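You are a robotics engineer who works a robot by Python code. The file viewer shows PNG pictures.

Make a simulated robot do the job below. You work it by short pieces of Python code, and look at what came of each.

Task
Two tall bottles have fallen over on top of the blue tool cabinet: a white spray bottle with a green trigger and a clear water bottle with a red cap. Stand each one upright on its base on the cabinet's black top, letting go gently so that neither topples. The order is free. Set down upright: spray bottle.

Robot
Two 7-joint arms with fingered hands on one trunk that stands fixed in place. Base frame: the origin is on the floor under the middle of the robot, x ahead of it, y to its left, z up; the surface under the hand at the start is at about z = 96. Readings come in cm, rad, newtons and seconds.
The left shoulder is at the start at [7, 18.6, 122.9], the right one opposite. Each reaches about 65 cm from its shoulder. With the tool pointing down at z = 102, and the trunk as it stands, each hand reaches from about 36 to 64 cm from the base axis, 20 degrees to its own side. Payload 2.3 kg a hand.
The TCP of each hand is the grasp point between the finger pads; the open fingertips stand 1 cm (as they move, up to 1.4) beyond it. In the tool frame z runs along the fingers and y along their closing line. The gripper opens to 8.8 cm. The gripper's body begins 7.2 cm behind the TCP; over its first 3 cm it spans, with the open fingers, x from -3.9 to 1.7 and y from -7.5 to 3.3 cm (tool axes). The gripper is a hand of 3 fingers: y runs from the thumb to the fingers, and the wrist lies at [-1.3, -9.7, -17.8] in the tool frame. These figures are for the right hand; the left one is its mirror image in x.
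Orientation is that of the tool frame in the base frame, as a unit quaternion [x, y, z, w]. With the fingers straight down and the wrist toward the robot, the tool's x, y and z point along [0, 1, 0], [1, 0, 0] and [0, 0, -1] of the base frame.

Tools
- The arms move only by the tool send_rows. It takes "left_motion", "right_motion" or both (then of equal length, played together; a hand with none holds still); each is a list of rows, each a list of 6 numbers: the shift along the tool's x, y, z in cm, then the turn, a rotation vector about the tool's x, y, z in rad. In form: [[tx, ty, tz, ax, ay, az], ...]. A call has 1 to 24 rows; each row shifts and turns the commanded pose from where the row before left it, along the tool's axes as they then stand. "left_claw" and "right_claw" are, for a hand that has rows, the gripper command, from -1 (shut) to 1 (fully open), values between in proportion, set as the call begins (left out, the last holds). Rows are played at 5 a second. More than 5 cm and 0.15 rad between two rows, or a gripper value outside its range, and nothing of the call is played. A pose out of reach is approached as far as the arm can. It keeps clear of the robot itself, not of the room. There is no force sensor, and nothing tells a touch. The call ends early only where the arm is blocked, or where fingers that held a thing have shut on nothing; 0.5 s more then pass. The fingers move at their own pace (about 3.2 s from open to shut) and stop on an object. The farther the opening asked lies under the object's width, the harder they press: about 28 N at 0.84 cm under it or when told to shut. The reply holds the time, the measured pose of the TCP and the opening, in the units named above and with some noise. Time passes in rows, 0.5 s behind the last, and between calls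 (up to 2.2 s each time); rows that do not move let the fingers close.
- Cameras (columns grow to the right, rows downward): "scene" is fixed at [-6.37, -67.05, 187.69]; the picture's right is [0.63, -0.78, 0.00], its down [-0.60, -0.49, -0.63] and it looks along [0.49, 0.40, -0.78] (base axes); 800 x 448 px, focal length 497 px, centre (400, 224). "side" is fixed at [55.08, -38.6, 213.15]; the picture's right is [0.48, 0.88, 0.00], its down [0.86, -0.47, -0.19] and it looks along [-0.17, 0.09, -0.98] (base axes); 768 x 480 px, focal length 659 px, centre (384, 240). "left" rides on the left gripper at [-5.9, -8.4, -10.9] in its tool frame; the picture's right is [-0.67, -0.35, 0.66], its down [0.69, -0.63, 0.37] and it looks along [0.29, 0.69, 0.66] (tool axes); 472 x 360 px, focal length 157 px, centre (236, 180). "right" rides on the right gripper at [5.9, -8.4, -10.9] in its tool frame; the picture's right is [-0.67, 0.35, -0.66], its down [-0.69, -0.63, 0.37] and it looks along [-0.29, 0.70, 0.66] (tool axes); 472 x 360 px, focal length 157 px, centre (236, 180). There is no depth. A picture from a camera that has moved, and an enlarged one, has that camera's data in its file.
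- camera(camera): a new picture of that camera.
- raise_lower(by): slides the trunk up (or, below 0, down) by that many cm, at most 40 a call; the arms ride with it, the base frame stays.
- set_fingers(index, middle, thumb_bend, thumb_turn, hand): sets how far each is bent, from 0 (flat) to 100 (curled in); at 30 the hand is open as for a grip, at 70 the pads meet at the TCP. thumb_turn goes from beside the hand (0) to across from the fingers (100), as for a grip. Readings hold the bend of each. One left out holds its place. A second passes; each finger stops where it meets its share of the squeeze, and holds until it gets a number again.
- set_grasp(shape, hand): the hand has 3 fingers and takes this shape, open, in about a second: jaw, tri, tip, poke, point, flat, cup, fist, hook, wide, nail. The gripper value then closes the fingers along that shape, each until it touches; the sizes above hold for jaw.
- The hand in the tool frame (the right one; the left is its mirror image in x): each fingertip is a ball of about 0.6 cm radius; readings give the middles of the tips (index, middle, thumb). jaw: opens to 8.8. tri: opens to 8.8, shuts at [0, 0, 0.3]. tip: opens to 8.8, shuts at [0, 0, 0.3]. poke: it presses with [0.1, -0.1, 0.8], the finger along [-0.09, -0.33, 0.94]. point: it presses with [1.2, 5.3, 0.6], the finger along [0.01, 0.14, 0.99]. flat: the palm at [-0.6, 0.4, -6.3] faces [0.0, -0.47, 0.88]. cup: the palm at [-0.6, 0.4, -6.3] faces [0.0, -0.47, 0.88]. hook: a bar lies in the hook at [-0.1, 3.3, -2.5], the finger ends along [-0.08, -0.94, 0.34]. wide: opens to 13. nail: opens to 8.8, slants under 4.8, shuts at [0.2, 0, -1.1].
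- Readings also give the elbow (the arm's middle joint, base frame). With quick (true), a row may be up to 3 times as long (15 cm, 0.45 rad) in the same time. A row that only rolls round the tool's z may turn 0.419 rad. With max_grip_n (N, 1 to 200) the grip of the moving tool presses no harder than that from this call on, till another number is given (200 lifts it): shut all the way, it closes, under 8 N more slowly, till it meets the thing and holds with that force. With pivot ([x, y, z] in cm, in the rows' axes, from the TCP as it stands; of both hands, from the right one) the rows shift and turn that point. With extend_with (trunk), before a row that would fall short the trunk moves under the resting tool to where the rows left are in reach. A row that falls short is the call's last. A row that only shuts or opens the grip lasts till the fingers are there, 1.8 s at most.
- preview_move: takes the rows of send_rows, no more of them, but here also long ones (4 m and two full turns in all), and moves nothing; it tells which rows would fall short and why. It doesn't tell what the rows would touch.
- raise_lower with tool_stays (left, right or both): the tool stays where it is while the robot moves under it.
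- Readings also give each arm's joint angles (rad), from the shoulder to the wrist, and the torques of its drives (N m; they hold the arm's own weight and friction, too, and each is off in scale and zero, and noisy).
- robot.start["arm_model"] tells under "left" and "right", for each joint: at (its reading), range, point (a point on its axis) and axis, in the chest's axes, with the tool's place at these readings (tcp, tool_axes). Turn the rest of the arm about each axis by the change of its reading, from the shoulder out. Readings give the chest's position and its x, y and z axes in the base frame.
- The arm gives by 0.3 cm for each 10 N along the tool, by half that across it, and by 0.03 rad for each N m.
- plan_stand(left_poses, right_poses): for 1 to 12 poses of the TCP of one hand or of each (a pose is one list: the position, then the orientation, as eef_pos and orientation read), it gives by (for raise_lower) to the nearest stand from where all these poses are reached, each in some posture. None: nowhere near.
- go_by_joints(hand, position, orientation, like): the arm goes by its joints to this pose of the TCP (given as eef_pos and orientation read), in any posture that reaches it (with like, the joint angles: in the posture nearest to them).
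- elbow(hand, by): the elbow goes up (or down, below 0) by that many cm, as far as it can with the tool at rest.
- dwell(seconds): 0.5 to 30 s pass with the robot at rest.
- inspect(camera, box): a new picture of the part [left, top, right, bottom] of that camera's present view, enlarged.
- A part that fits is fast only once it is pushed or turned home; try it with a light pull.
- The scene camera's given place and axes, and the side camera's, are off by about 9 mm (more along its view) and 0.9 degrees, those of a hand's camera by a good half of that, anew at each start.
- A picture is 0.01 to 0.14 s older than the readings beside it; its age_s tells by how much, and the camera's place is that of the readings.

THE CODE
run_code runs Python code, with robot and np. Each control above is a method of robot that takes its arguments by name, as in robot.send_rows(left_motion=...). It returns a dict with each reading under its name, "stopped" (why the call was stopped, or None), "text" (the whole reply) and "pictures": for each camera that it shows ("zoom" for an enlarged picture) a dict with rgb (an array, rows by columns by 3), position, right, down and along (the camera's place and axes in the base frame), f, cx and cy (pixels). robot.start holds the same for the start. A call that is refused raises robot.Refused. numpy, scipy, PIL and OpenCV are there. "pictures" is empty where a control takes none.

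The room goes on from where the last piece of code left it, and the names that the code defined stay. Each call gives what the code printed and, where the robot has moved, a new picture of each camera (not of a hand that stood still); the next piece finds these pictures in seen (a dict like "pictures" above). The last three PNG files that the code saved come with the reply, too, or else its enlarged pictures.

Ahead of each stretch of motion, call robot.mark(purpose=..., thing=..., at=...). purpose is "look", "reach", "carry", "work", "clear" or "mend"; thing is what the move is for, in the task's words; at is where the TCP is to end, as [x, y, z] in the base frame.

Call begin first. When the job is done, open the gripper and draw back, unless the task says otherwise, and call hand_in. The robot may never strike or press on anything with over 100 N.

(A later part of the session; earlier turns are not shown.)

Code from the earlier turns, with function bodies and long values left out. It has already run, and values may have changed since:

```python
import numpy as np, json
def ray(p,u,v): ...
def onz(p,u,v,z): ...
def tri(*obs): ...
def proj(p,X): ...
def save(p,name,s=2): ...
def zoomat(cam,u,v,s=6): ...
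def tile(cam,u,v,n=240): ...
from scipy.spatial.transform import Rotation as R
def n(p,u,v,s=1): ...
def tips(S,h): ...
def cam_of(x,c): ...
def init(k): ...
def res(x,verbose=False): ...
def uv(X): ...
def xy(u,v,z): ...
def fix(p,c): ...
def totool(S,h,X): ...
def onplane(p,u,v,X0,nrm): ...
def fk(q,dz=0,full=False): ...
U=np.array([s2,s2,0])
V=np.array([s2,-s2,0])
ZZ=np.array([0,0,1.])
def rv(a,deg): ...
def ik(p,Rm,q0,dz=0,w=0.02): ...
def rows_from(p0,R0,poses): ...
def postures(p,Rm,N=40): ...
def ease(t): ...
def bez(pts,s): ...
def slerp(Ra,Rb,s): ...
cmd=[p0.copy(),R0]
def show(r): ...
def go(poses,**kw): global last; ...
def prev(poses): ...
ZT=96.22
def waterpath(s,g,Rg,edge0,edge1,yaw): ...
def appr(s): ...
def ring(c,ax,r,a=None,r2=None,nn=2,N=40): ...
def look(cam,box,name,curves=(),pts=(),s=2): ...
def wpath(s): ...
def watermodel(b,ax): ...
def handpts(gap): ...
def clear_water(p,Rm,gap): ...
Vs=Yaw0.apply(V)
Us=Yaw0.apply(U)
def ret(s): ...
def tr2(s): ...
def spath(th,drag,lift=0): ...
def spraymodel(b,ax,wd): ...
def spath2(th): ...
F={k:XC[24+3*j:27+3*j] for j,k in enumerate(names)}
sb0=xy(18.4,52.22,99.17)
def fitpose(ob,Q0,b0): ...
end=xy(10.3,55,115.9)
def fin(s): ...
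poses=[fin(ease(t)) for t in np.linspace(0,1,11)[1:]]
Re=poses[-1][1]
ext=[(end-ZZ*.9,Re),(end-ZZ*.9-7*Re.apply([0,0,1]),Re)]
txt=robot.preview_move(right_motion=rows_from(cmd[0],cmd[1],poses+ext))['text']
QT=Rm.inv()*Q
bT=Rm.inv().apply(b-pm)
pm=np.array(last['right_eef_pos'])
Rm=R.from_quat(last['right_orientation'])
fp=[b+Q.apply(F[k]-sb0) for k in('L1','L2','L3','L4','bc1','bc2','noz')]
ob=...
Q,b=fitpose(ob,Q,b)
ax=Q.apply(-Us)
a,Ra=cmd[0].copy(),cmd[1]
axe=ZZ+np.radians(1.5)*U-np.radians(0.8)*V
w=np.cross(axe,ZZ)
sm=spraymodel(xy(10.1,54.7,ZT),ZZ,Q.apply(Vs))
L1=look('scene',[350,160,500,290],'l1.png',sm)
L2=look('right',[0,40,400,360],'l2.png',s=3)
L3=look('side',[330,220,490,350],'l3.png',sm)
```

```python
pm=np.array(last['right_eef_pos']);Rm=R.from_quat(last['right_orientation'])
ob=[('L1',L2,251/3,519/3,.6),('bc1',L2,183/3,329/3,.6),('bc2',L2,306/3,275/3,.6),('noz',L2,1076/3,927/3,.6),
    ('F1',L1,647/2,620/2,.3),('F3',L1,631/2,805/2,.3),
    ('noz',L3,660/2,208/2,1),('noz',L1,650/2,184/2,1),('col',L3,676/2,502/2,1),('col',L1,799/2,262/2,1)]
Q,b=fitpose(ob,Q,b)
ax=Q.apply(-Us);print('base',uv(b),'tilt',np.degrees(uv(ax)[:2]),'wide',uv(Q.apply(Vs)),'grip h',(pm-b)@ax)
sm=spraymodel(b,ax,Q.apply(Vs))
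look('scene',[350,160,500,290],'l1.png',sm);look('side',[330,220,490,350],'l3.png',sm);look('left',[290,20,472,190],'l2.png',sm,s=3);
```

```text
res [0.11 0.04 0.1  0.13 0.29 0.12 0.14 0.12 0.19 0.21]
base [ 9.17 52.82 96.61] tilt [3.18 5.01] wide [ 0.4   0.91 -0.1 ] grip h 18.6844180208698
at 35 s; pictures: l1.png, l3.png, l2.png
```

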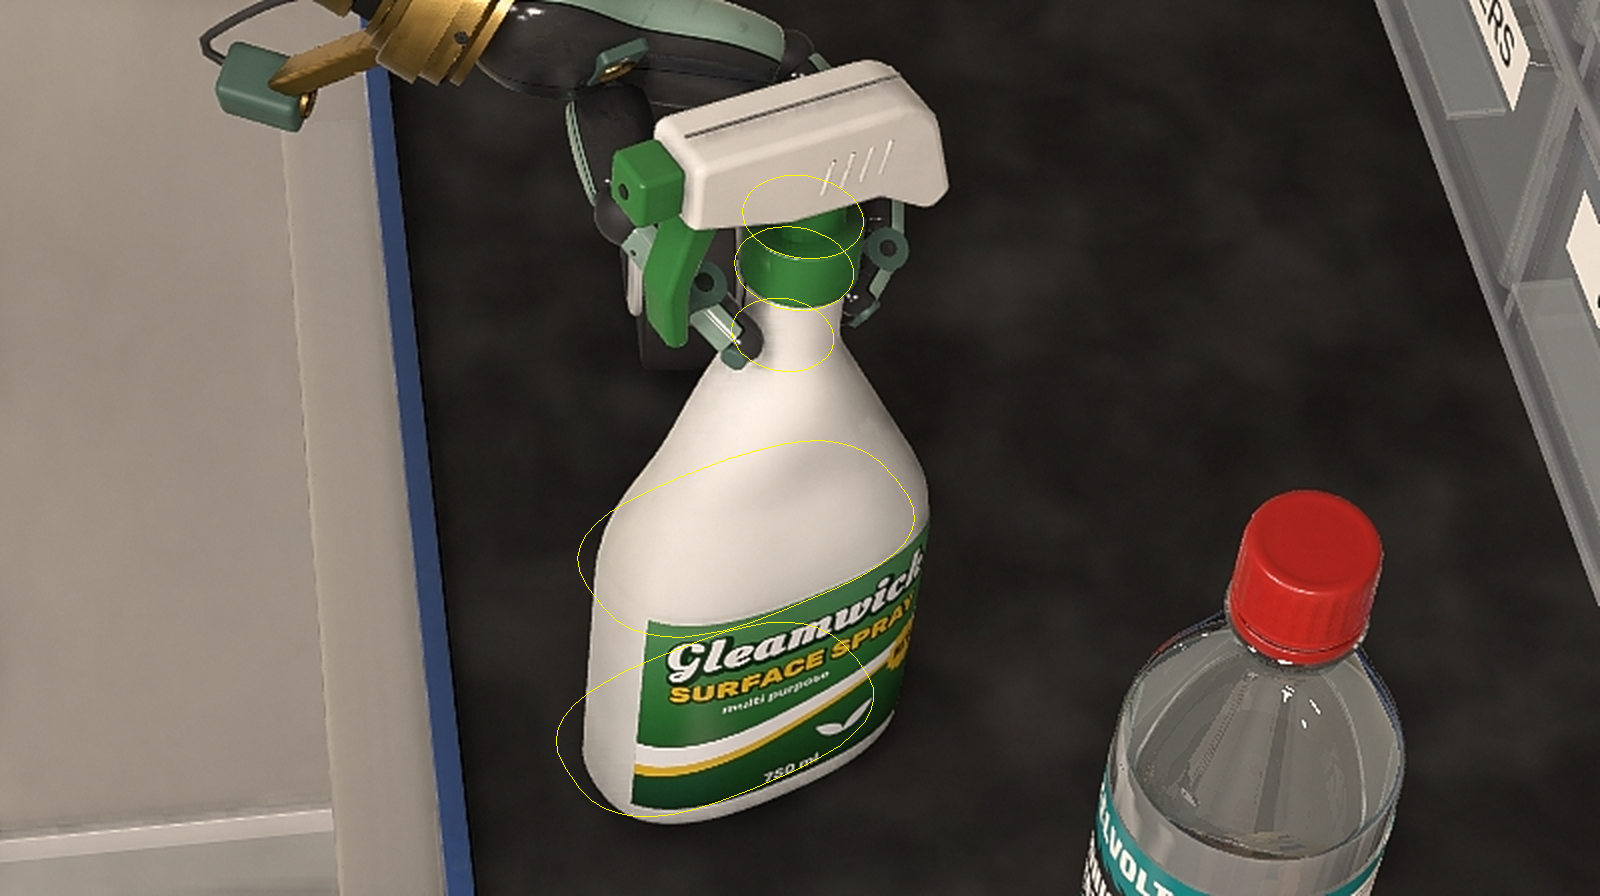

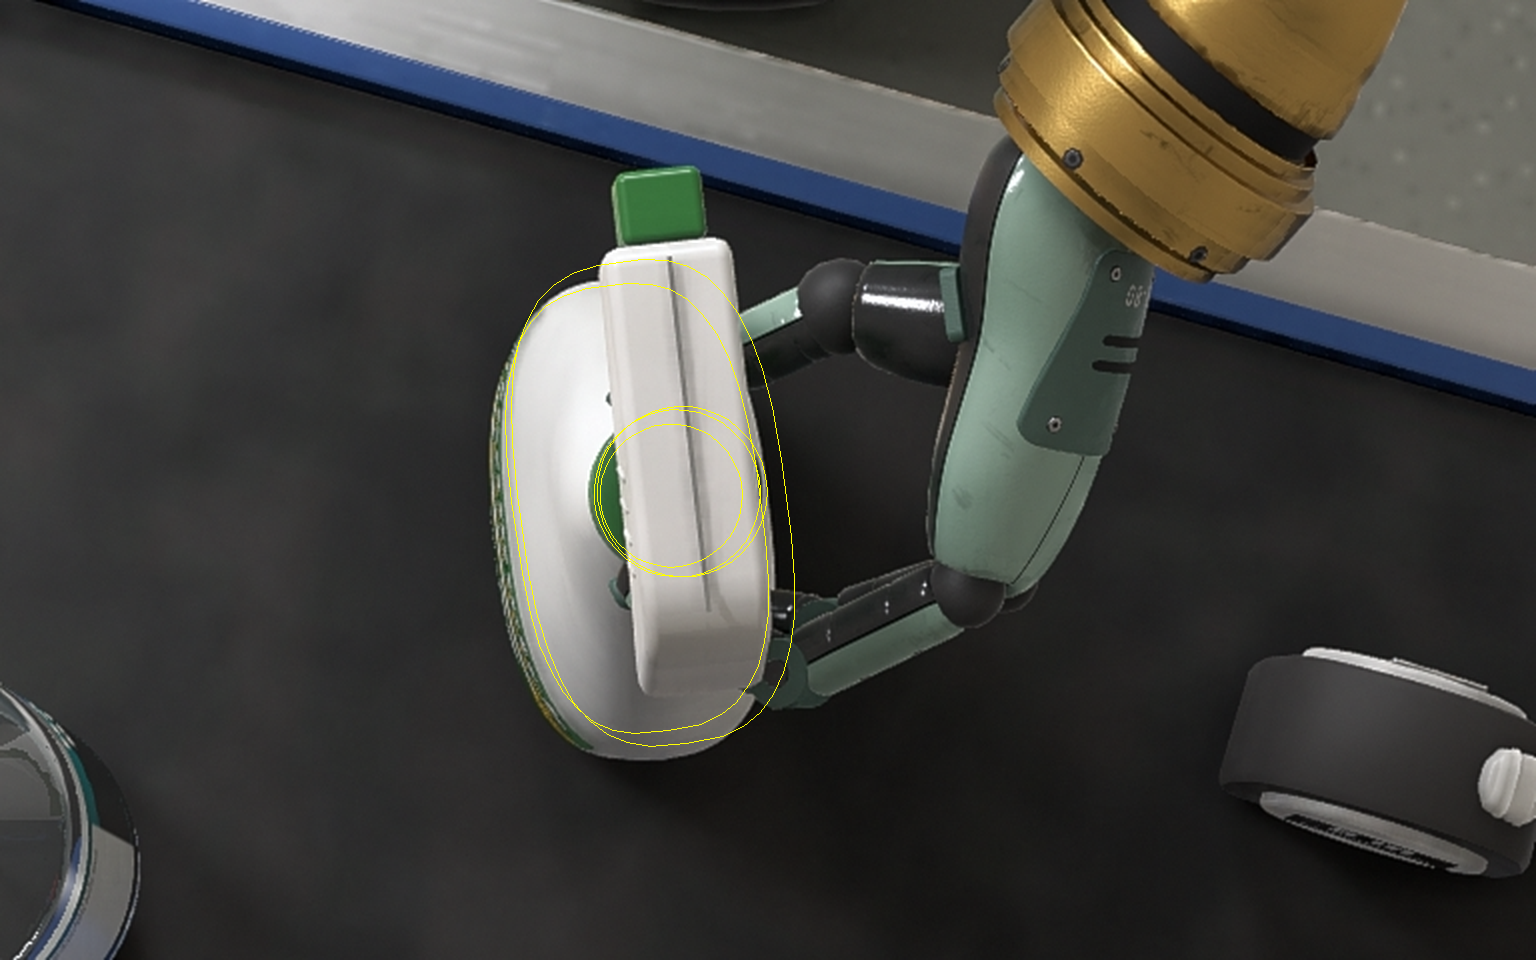

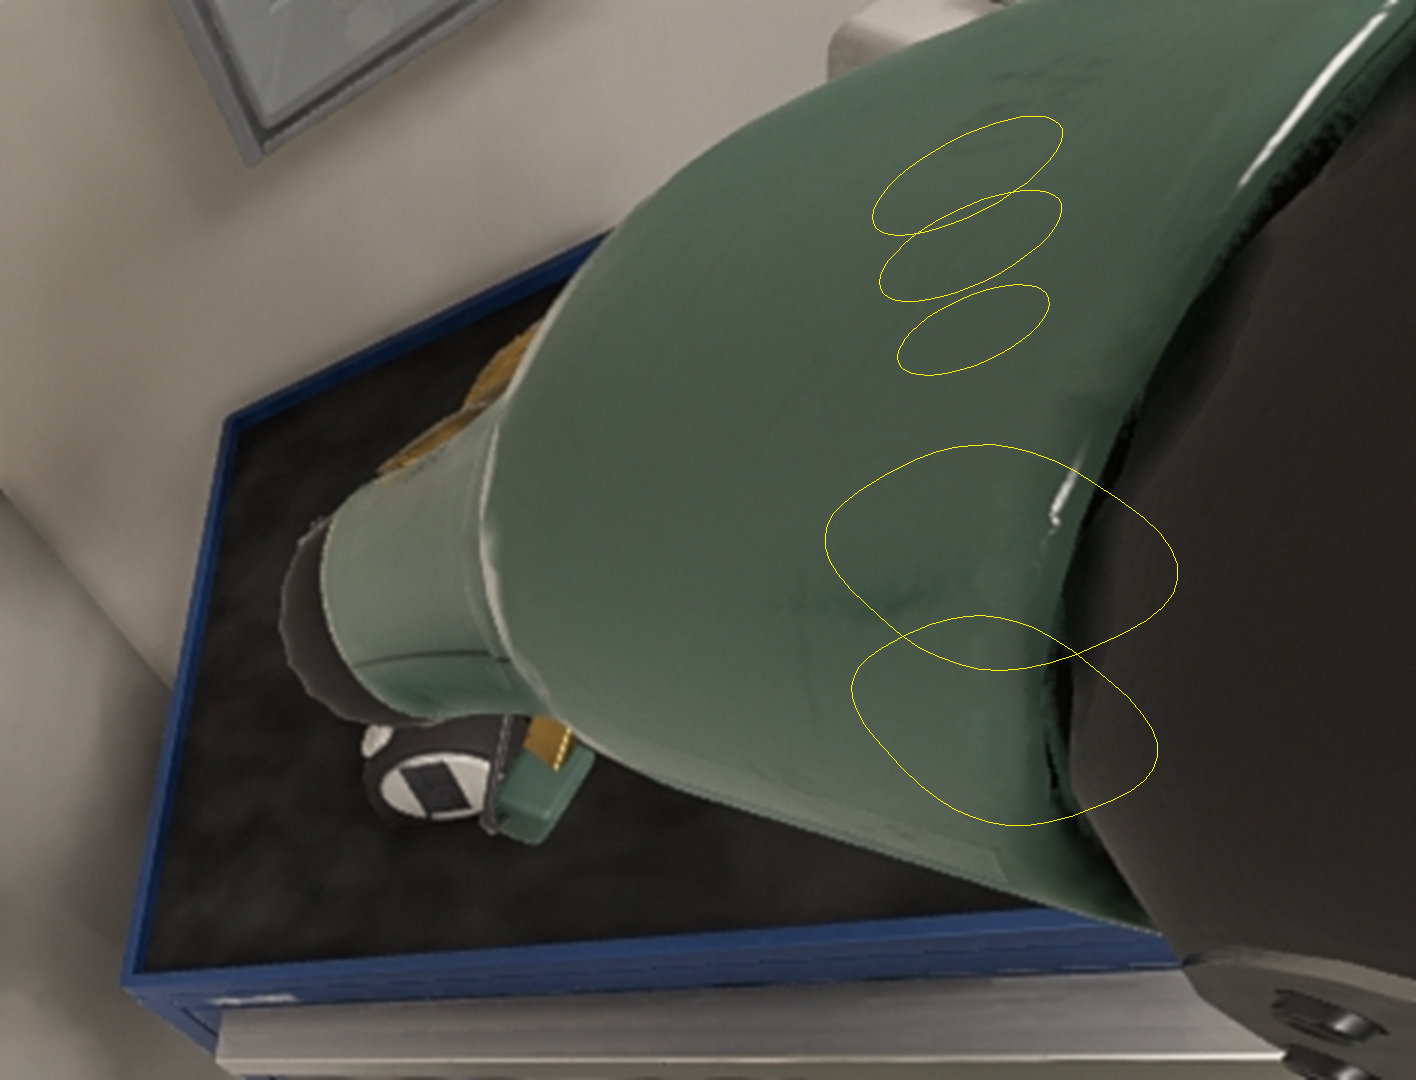

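```python
a,Ra=cmd[0].copy(),cmd[1]
axe=ZZ+np.radians(3.0)*U+np.radians(3.7)*V
w=np.cross(axe,ZZ)
d=-U*1.0-V*1.22-ZZ*0.15
robot.mark(purpose='carry',thing='spray bottle',at=[float(x) for x in a+d])
r=go([(a+d*ease(t),R.from_rotvec(w*0.8*ease(t))*Ra) for t in np.linspace(0,1,6)[1:]])
sm=spraymodel(xy(9.2,53.45,ZT),ZZ,Q.apply(Vs))
L1=look('scene',[350,160,500,290],'l1.png',sm);L2=look('right',[0,40,400,360],'l2.png',s=3);L3=look('side',[330,220,490,350],'l3.png',sm);
```

```text
stopped None t 36.8 uvz [  9.3   53.49 114.89] cmd [  9.3   53.78 114.7 ] rot err deg [-0.23  0.13 -0.04]
gap 1.93 bend [61.0, 62.0, 60.0, 100.0] tips [[0.56, 1.62, 0.28], [-0.79, 1.51, 0.29], [-0.25, -1.87, 0.19]]
q [2.421, -0.18, 0.019, 1.637, -1.333, -1.059, 1.107] tau [5.31, -0.2, 0.02, -1.29, -0.04, 0.13, 0.03] elbow [  6.55  26.71 138.43] chest [0.38, -0.21, 123.13]
at 37 s; pictures: scene, right, side, l1.png, l2.png, l3.png
```

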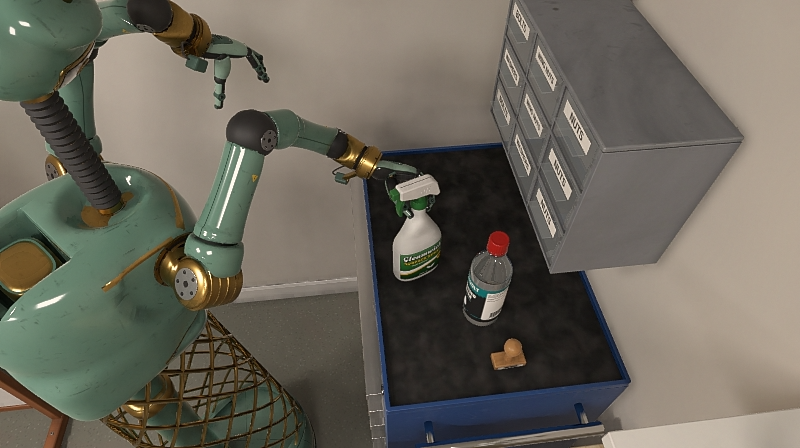

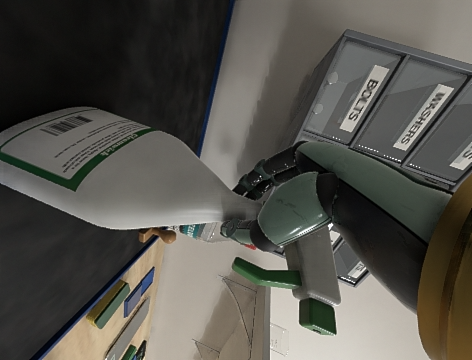

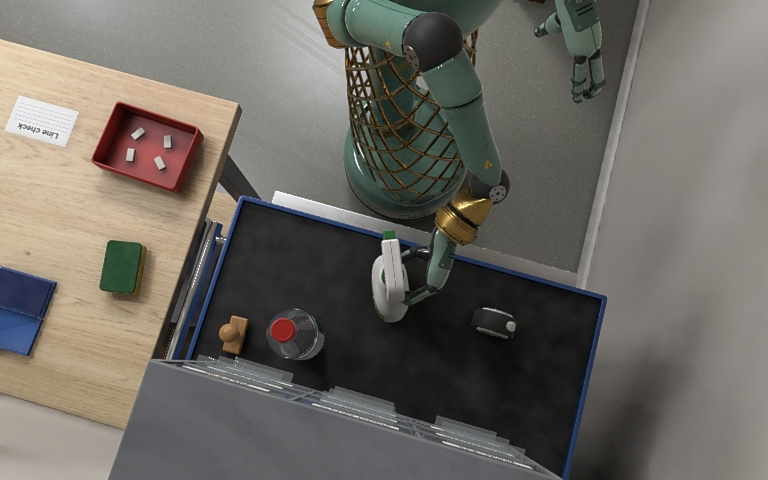

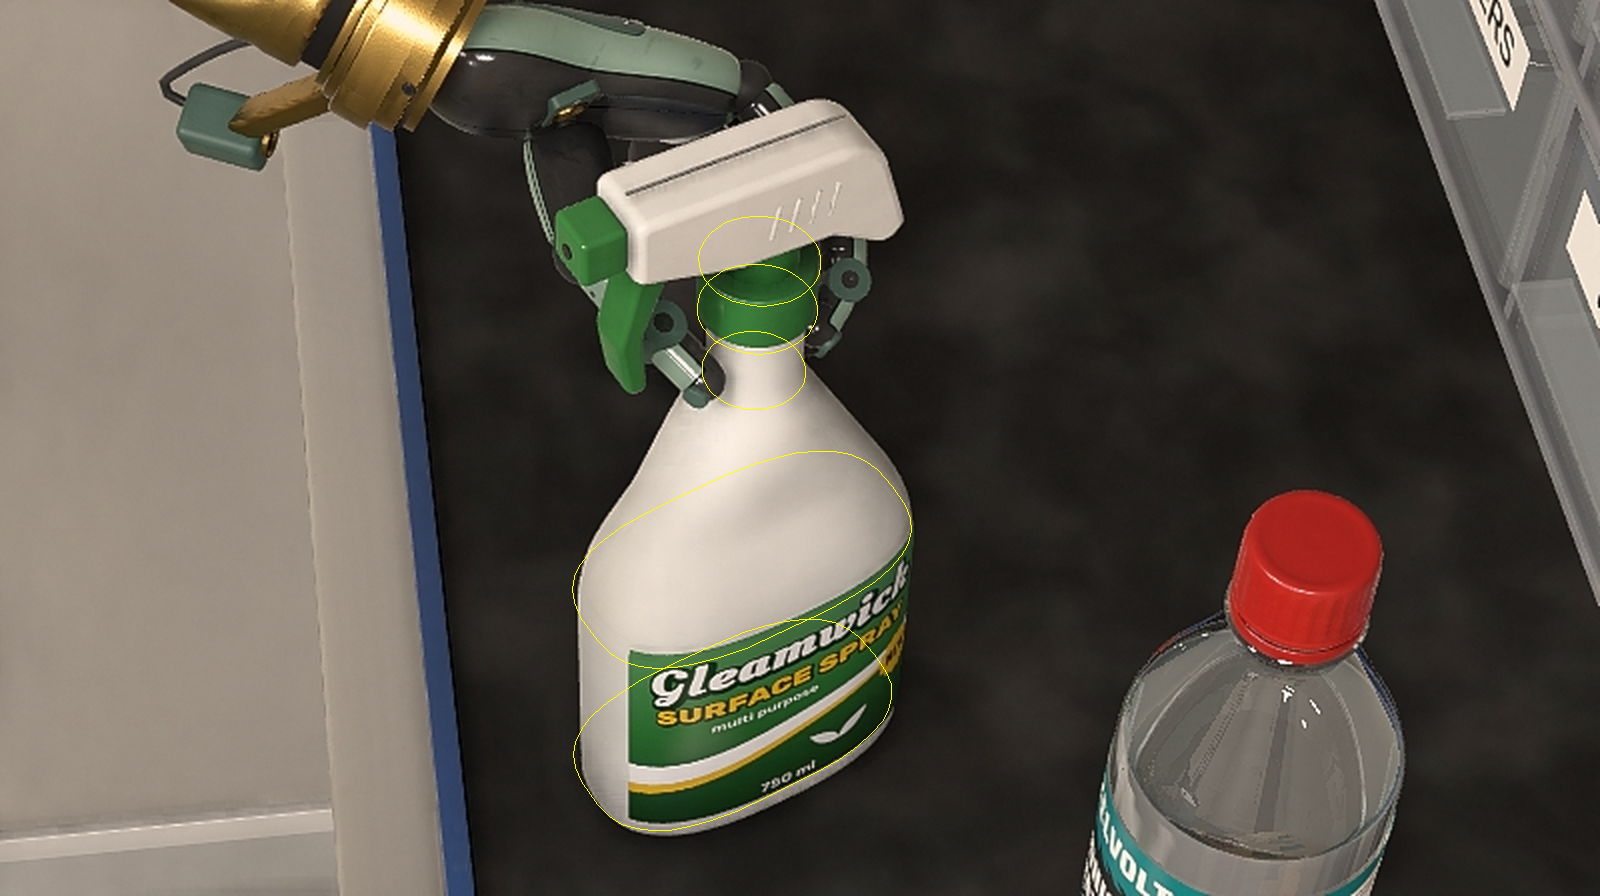

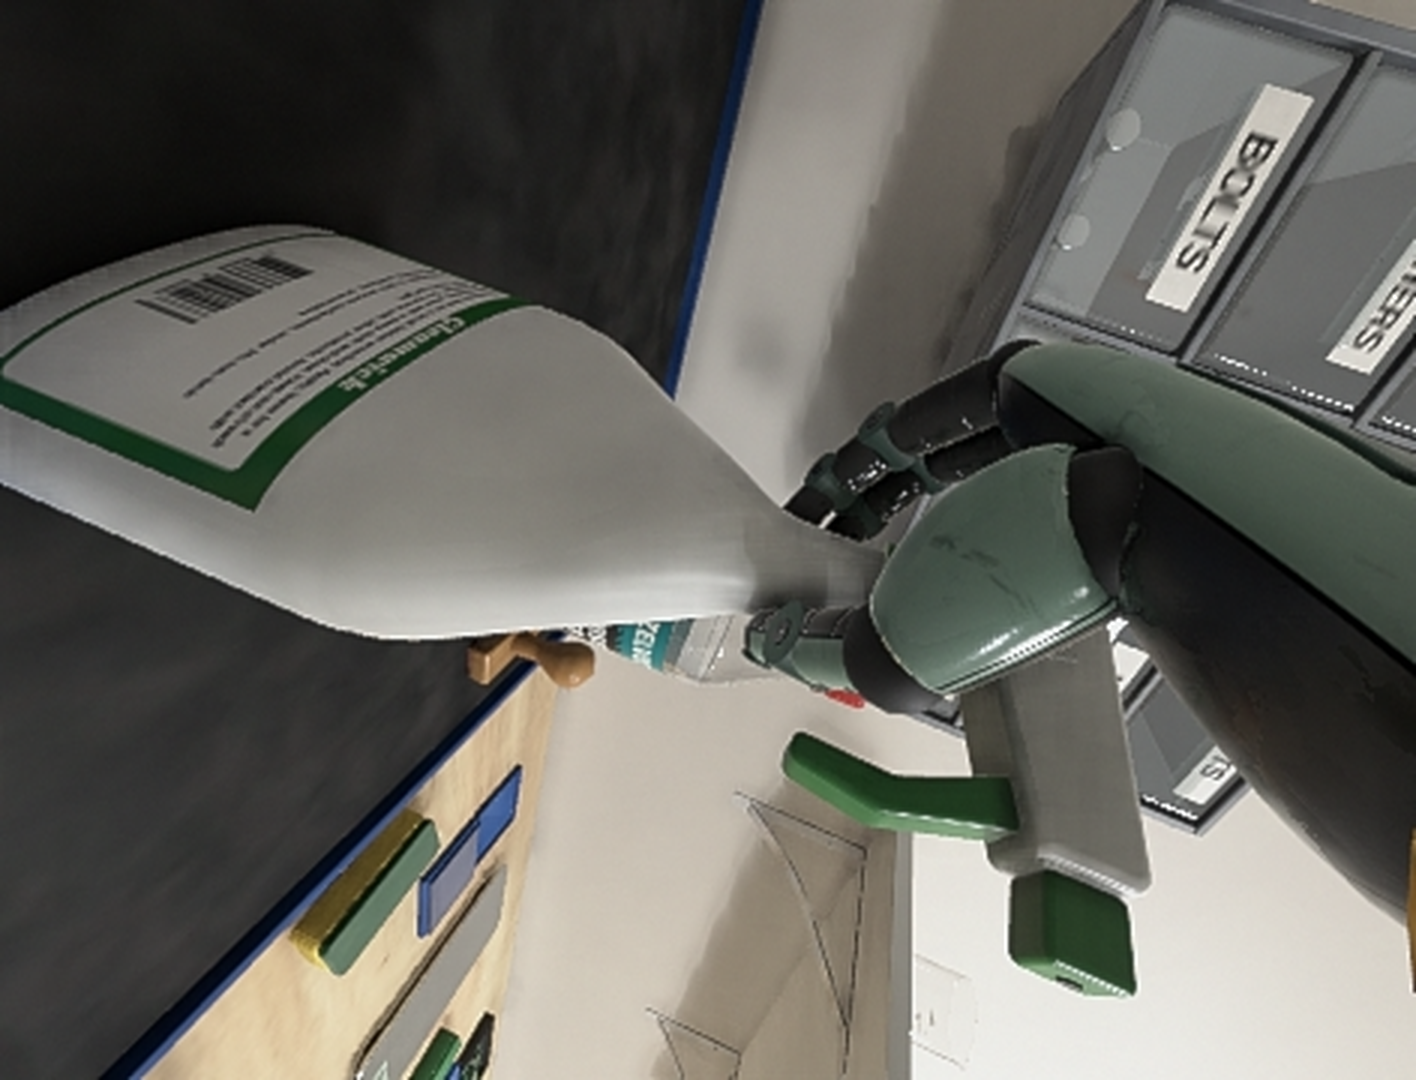

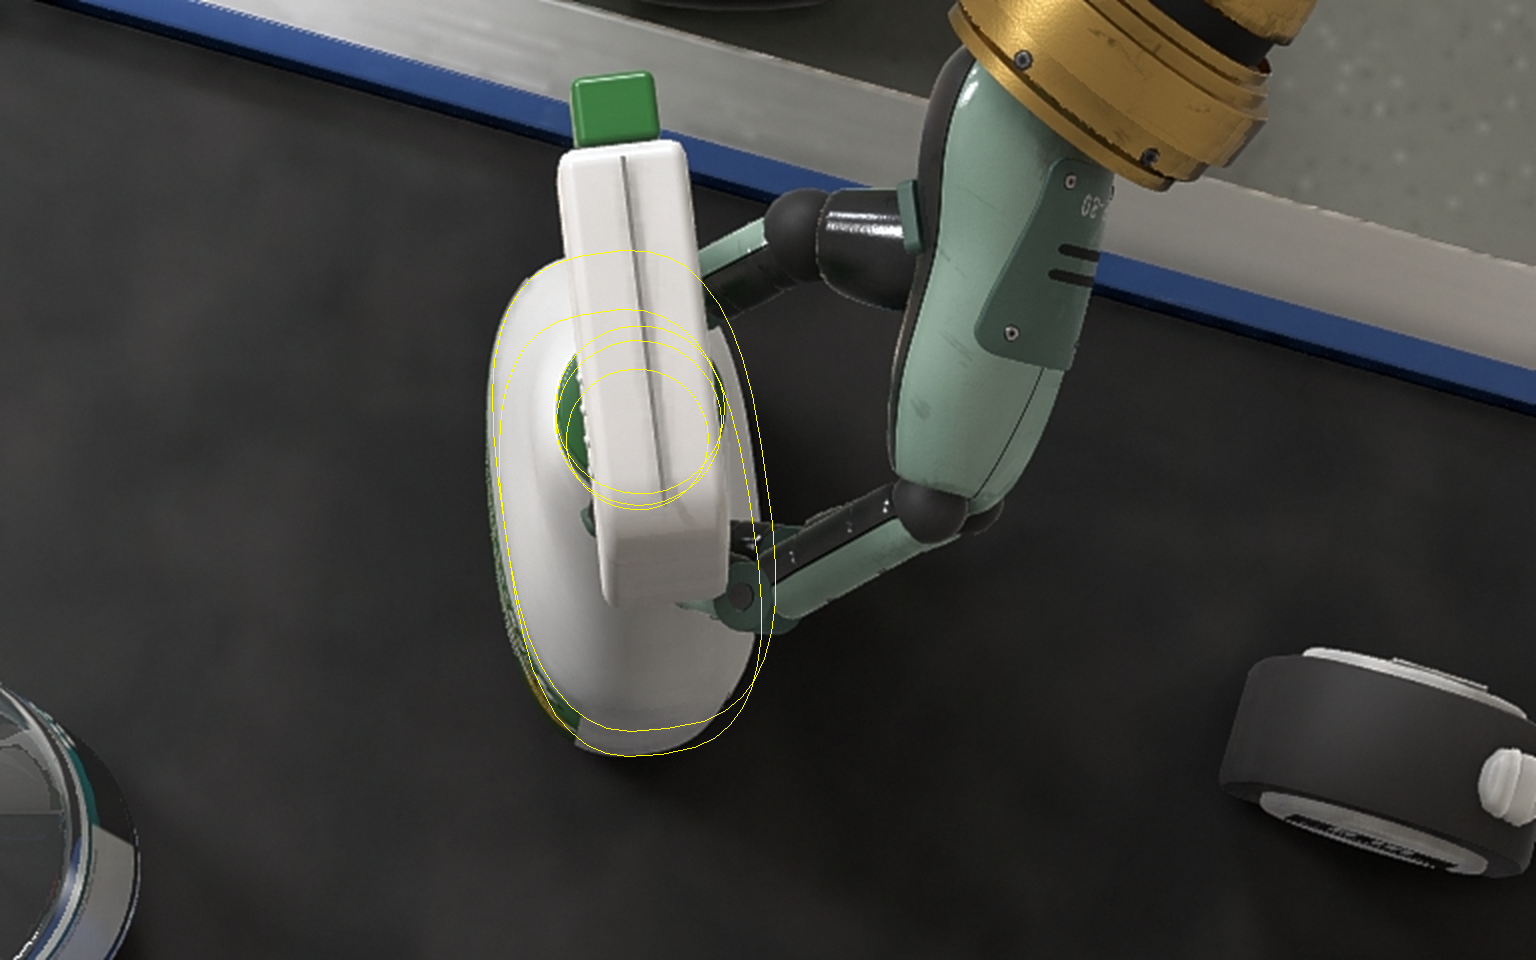

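```python
a,Ra=cmd[0].copy(),cmd[1]
zt=Ra.apply([0,0,1]);zh=zt*[1,1,0];zh/=np.linalg.norm(zh);print(uv(zt))
out=a-zh*9.5-V*3.5+ZZ*4
robot.mark(purpose='clear',thing='spray bottle',at=[float(x) for x in out])
r=go([(a,Ra)],right_claw=-0.31)
def away(s): return bez([a,a-zh*6+ZZ*1.2,out],s),rv(ZZ,15*s**2)*Ra
poses=[away(ease(t)) for t in np.linspace(0,1,10)[1:]]
prev(poses)
print('wrist',uv(out+poses[-1][1].apply([-1.15,-10.1,-17.7])),'left tcp',uv(last['left_eef_pos']),[uv(t) for t in tips(last,'left')])
L1=look('scene',[350,160,500,290],'l1.png',sm);L2=look('right',[150,120,380,350],'l2.png',s=3);L3=look('side',[330,220,490,350],'l3.png',sm);
```

```text
[-0.78  0.35 -0.53]
stopped None t 38.6 uvz [  9.27  53.72 114.6 ] cmd [  9.3   53.78 114.7 ] rot err deg [-0.08 -0.1  -0.1 ]
gap 4.43 bend [50.0, 50.0, 50.0, 100.0] tips [[0.51, 2.78, 0.35], [-0.9, 2.79, 0.28], [0.03, -2.94, 0.27]]
q [2.414, -0.176, 0.014, 1.637, -1.337, -1.054, 1.108] tau [5.53, 0.56, -0.7, -2.26, -0.37, -0.3, 0.02] elbow [  6.43  27.06 138.07] chest [0.53, -0.17, 123.01]
max step 2.0 0.056
every row is in reach
right fingertips at the last pose, as now bent (base frame): [[48.1, -20.4, 118.2], [47.9, -21.2, 119.4], [42.4, -19.9, 118.4]]
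wrist [ 23.03  29.25 128.52] left tcp [ 22.74  23.79 134.9 ] [array([ 25.83,  27.57, 134.78]), array([ 26.93,  26.72, 134.66]), array([ 19.17,  20.17, 134.86])]
at 39 s; pictures: scene, right, side, l1.png, l2.png, l3.png
```

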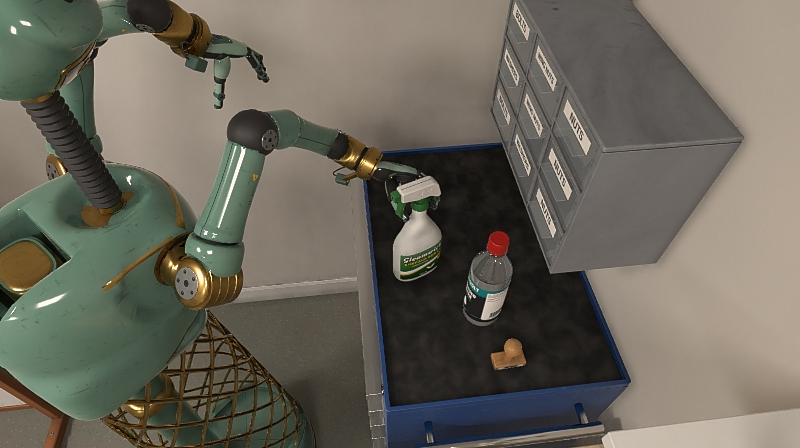

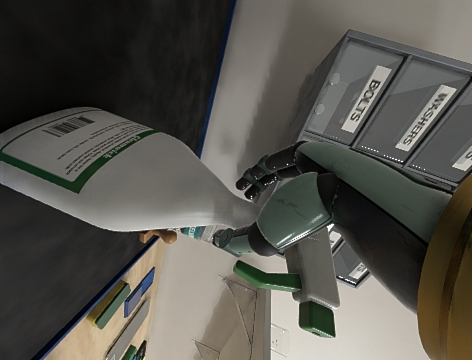

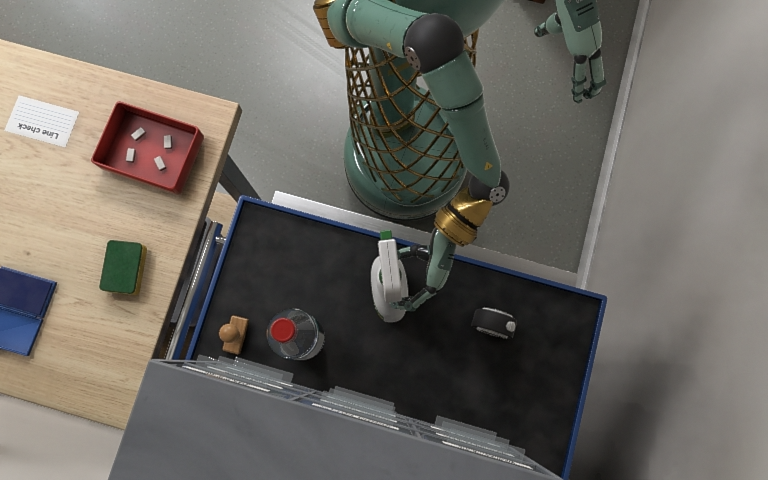

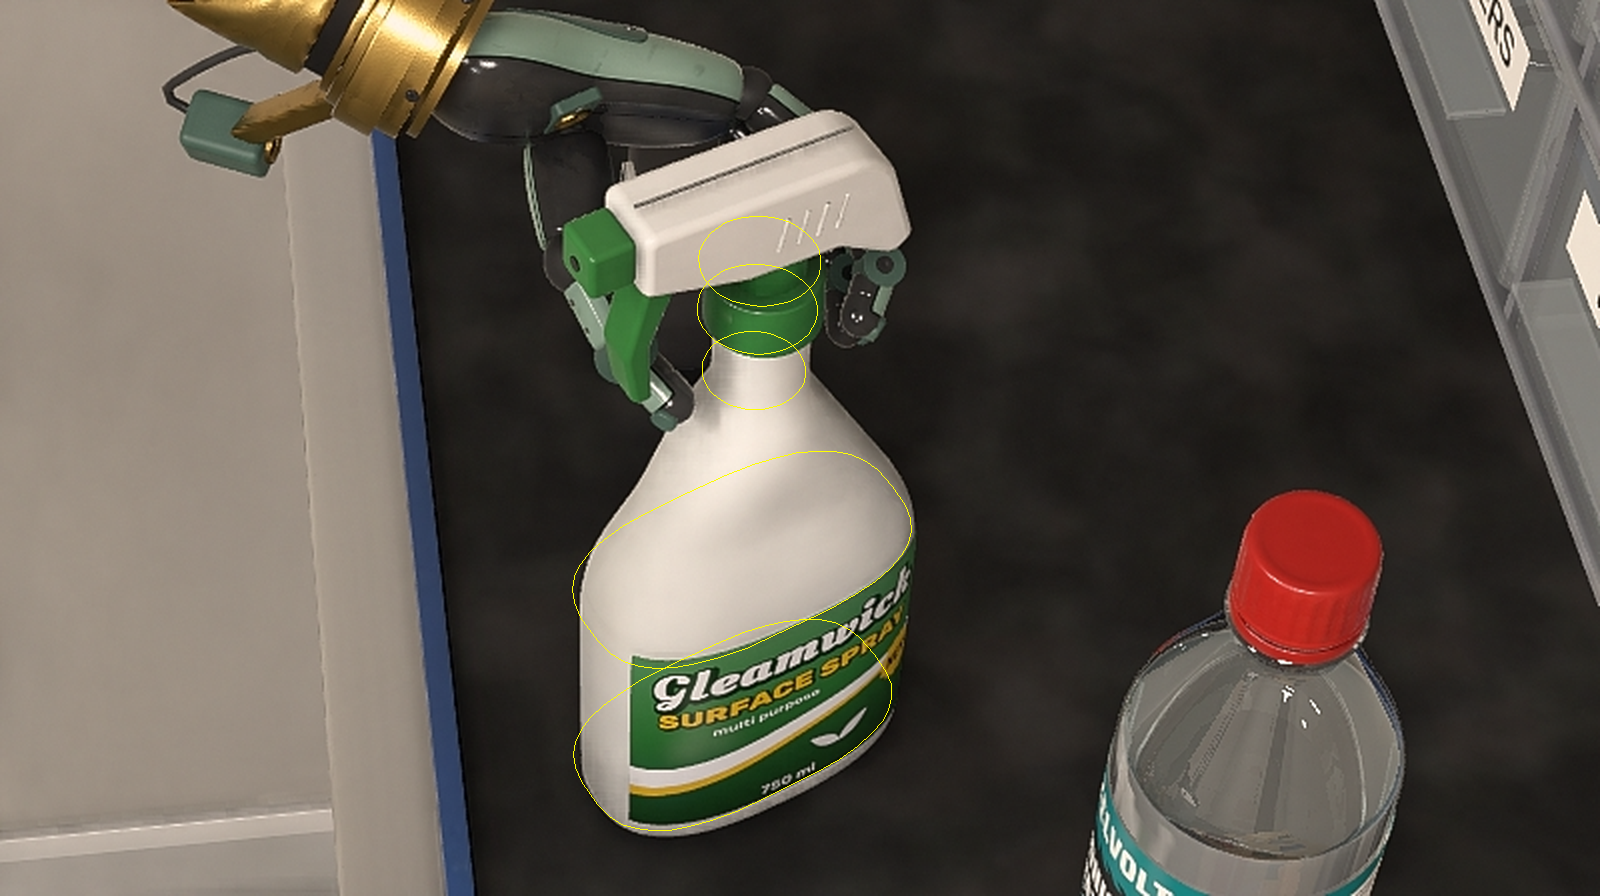

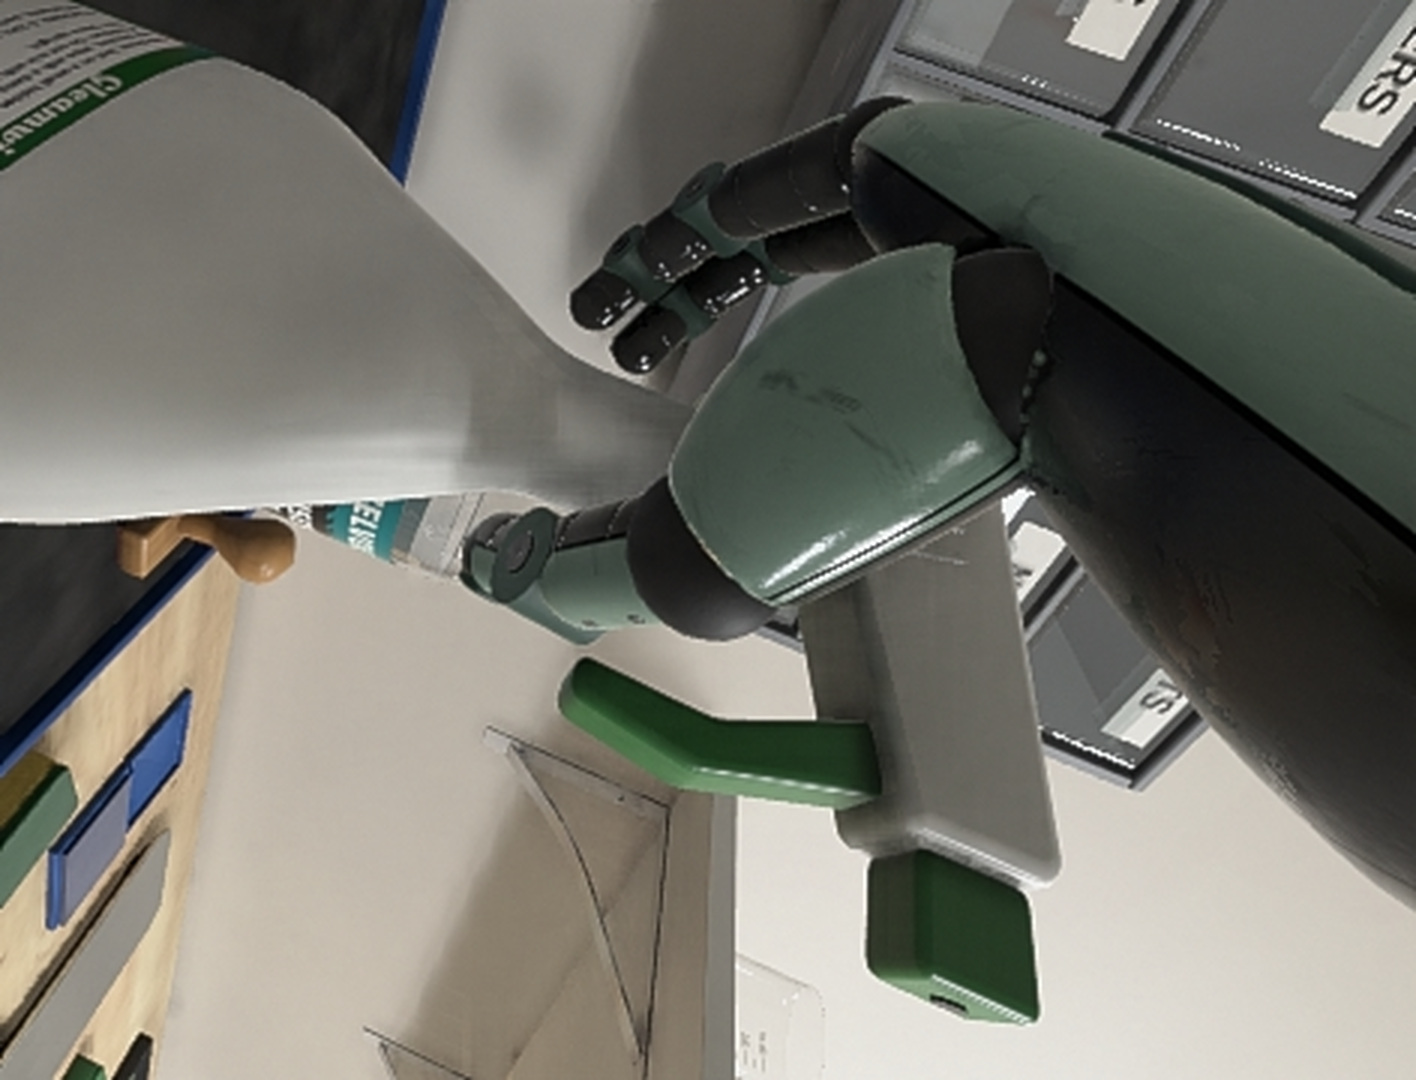

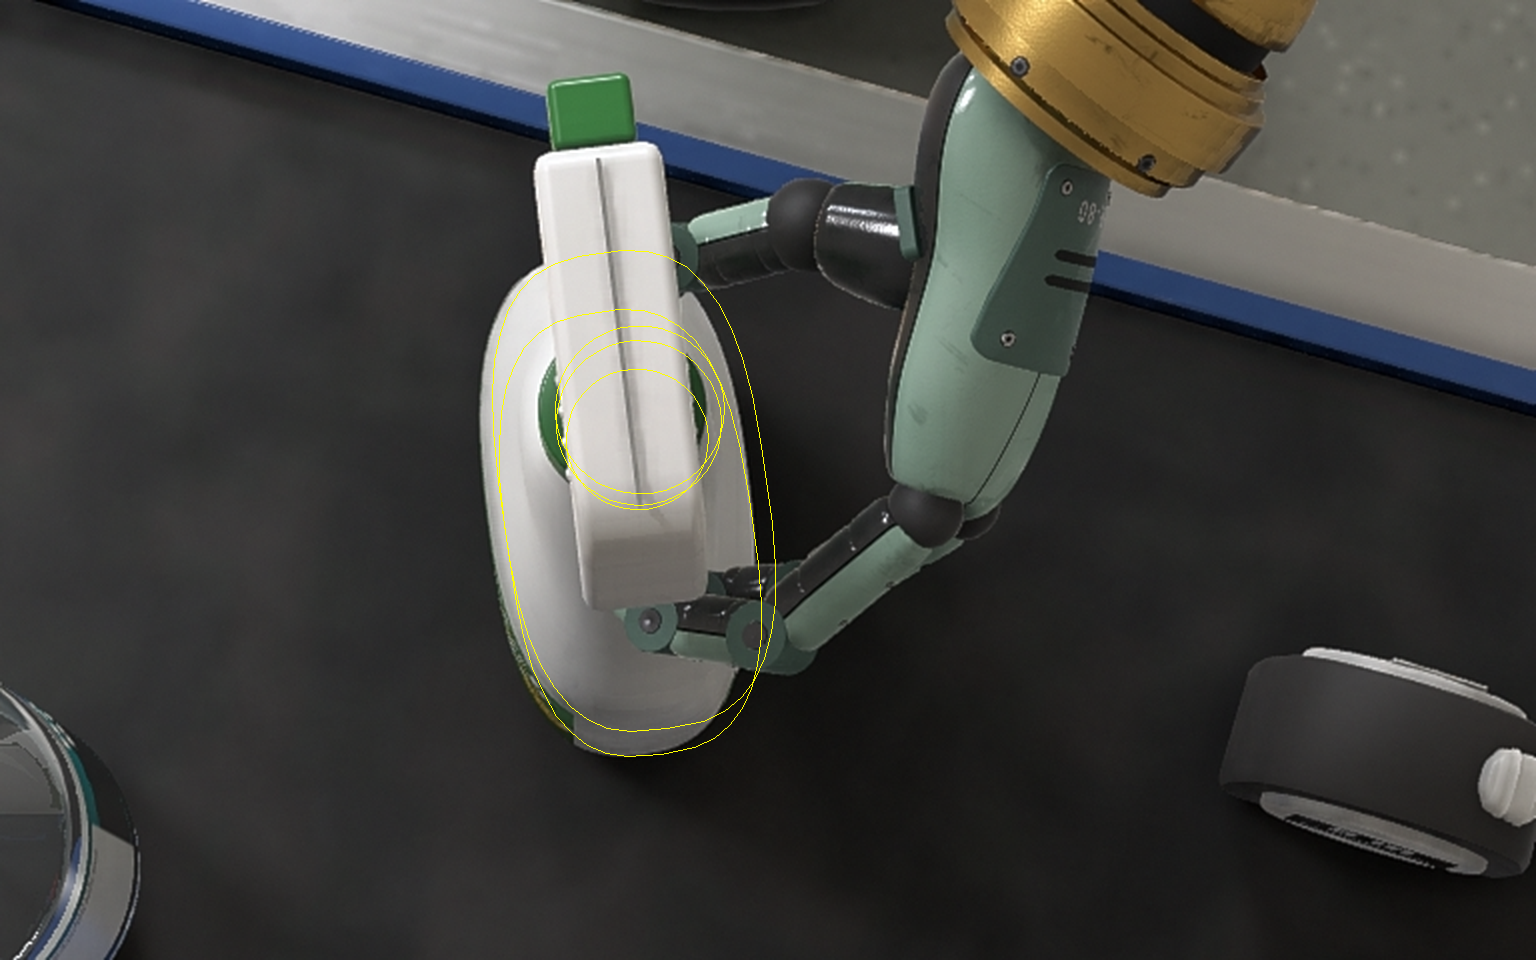

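```python
yt=Ra.apply([0,1,0]);yh=np.cross(ZZ,zh)
out=a-zh*10+V*1.0+ZZ*0.3
def away(s): return bez([a,a-zh*5+ZZ*0.6,out],s),rv(ZZ,10*s**2)*rv(yh,-12*s**2)*Ra
q=np.array(last['right_joint angles']);LT=tips(last,'left')
for s in np.linspace(0,1,6):
    p,Rm=away(s);q,e=ik(p,Rm,q);J=fk(q,full=True)[2]
    seg=np.linspace(J[3],J[5],20)
    print(uv(p),uv(Rm.apply([0,0,1])),q,round(e,3),uv(J[3]),uv(J[5]),min(np.linalg.norm(seg-t,axis=1).min() for t in LT).round(1))
poses=[away(ease(t)) for t in np.linspace(0,1,10)[1:]]
prev(poses)
```

```text
[  9.3   53.78 114.7 ] [-0.78  0.35 -0.53] [ 2.39 -0.17  0.01  1.6  -1.33 -1.06  1.08] 0.0 [  6.62  27.53 137.88] [ 18.78  38.88 124.68] 14.0
[ 11.13  53.01 114.9 ] [-0.78  0.35 -0.52] [ 2.37 -0.2   0.05  1.53 -1.29 -1.11  1.04] 0.0 [  7.38  27.12 137.35] [ 20.58  38.01 124.76] 12.9
[ 12.95  52.31 115.04] [-0.78  0.38 -0.5 ] [ 2.33 -0.24  0.07  1.46 -1.27 -1.15  1.01] 0.0 [  8.27  26.65 136.63] [ 22.31  37.01 124.52] 11.8
[ 14.78  51.7  115.1 ] [-0.79  0.41 -0.46] [ 2.3  -0.29  0.09  1.4  -1.27 -1.19  0.97] 0.0 [  9.24  26.1  135.73] [ 23.93  35.91 123.94] 10.6
[ 16.61  51.16 115.08] [-0.79  0.46 -0.41] [ 2.25 -0.34  0.09  1.34 -1.29 -1.22  0.94] 0.0 [ 10.24  25.46 134.67] [ 25.4   34.69 123.01] 9.6
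[ 18.43  50.71 115.  ] [-0.78  0.53 -0.34] [ 2.2  -0.39  0.1   1.28 -1.33 -1.25  0.91] 0.0 [ 11.16  24.87 133.48] [ 26.63  33.41 121.7 ] 8.8
max step 1.6 0.059
every row is in reach
right fingertips at the last pose, as now bent (base frame): [[51.4, -23.5, 114.5], [51.2, -23.9, 115.8], [45.8, -22.4, 114.7]]
at 39 s; pictures: scene, side
```

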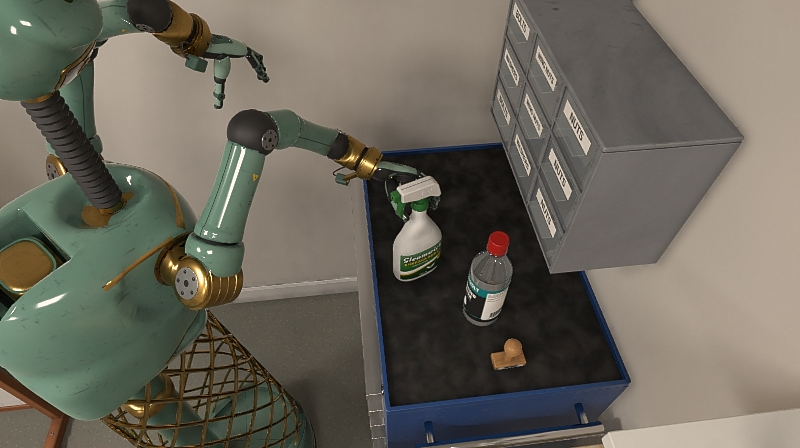

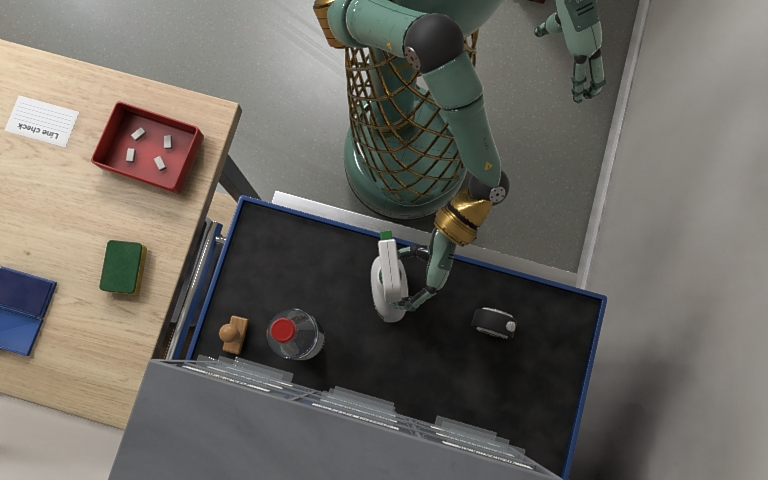

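```python
robot.mark(purpose='clear',thing='spray bottle',at=[float(x) for x in out])
r=go(poses[:5])
if not r['stopped']: r=go(poses[5:],right_claw=0.4)
wm=watermodel(xy(-3.35,65.25,ZT),ZZ);sm=spraymodel(xy(8.9,53.55,ZT),ZZ,Q.apply(Vs))
look('scene',[330,140,600,385],'l1.png',sm+wm);look('side',[200,200,540,400],'l3.png',sm+wm);
```

```text
stopped None t 40.7 uvz [ 14.27  51.6  114.92] cmd [ 14.62  51.75 115.09] rot err deg [-0.33 -0.06 -0.11]
gap 4.43 bend [50.0, 50.0, 50.0, 100.0] tips [[0.51, 2.78, 0.35], [-0.9, 2.79, 0.28], [0.03, -2.94, 0.27]]
q [2.318, -0.222, 0.173, 1.461, -1.361, -1.253, 1.035] tau [6.7, 0.9, -0.35, -1.79, -0.41, -0.31, 0.06] elbow [  8.36  26.86 136.25] chest [0.57, -0.14, 122.99]
stopped None t 41.8 uvz [ 18.29  50.46 114.94] cmd [ 18.43  50.71 115.  ] rot err deg [-0.21 -0.06 -0.12]
gap 9.02 bend [29.0, 29.0, 35.0, 97.0] tips [[0.49, 5.1, 0.16], [-0.94, 5.08, 0.26], [0.01, -5.22, 0.05]]
q [2.185, -0.225, 0.337, 1.34, -1.571, -1.44, 0.976] tau [6.09, 0.93, 0.01, -2.3, -0.48, -0.42, 0.0] elbow [  9.75  27.58 134.18] chest [0.53, -0.02, 122.99]
at 42 s; pictures: scene, right, side, l1.png, l3.png
```

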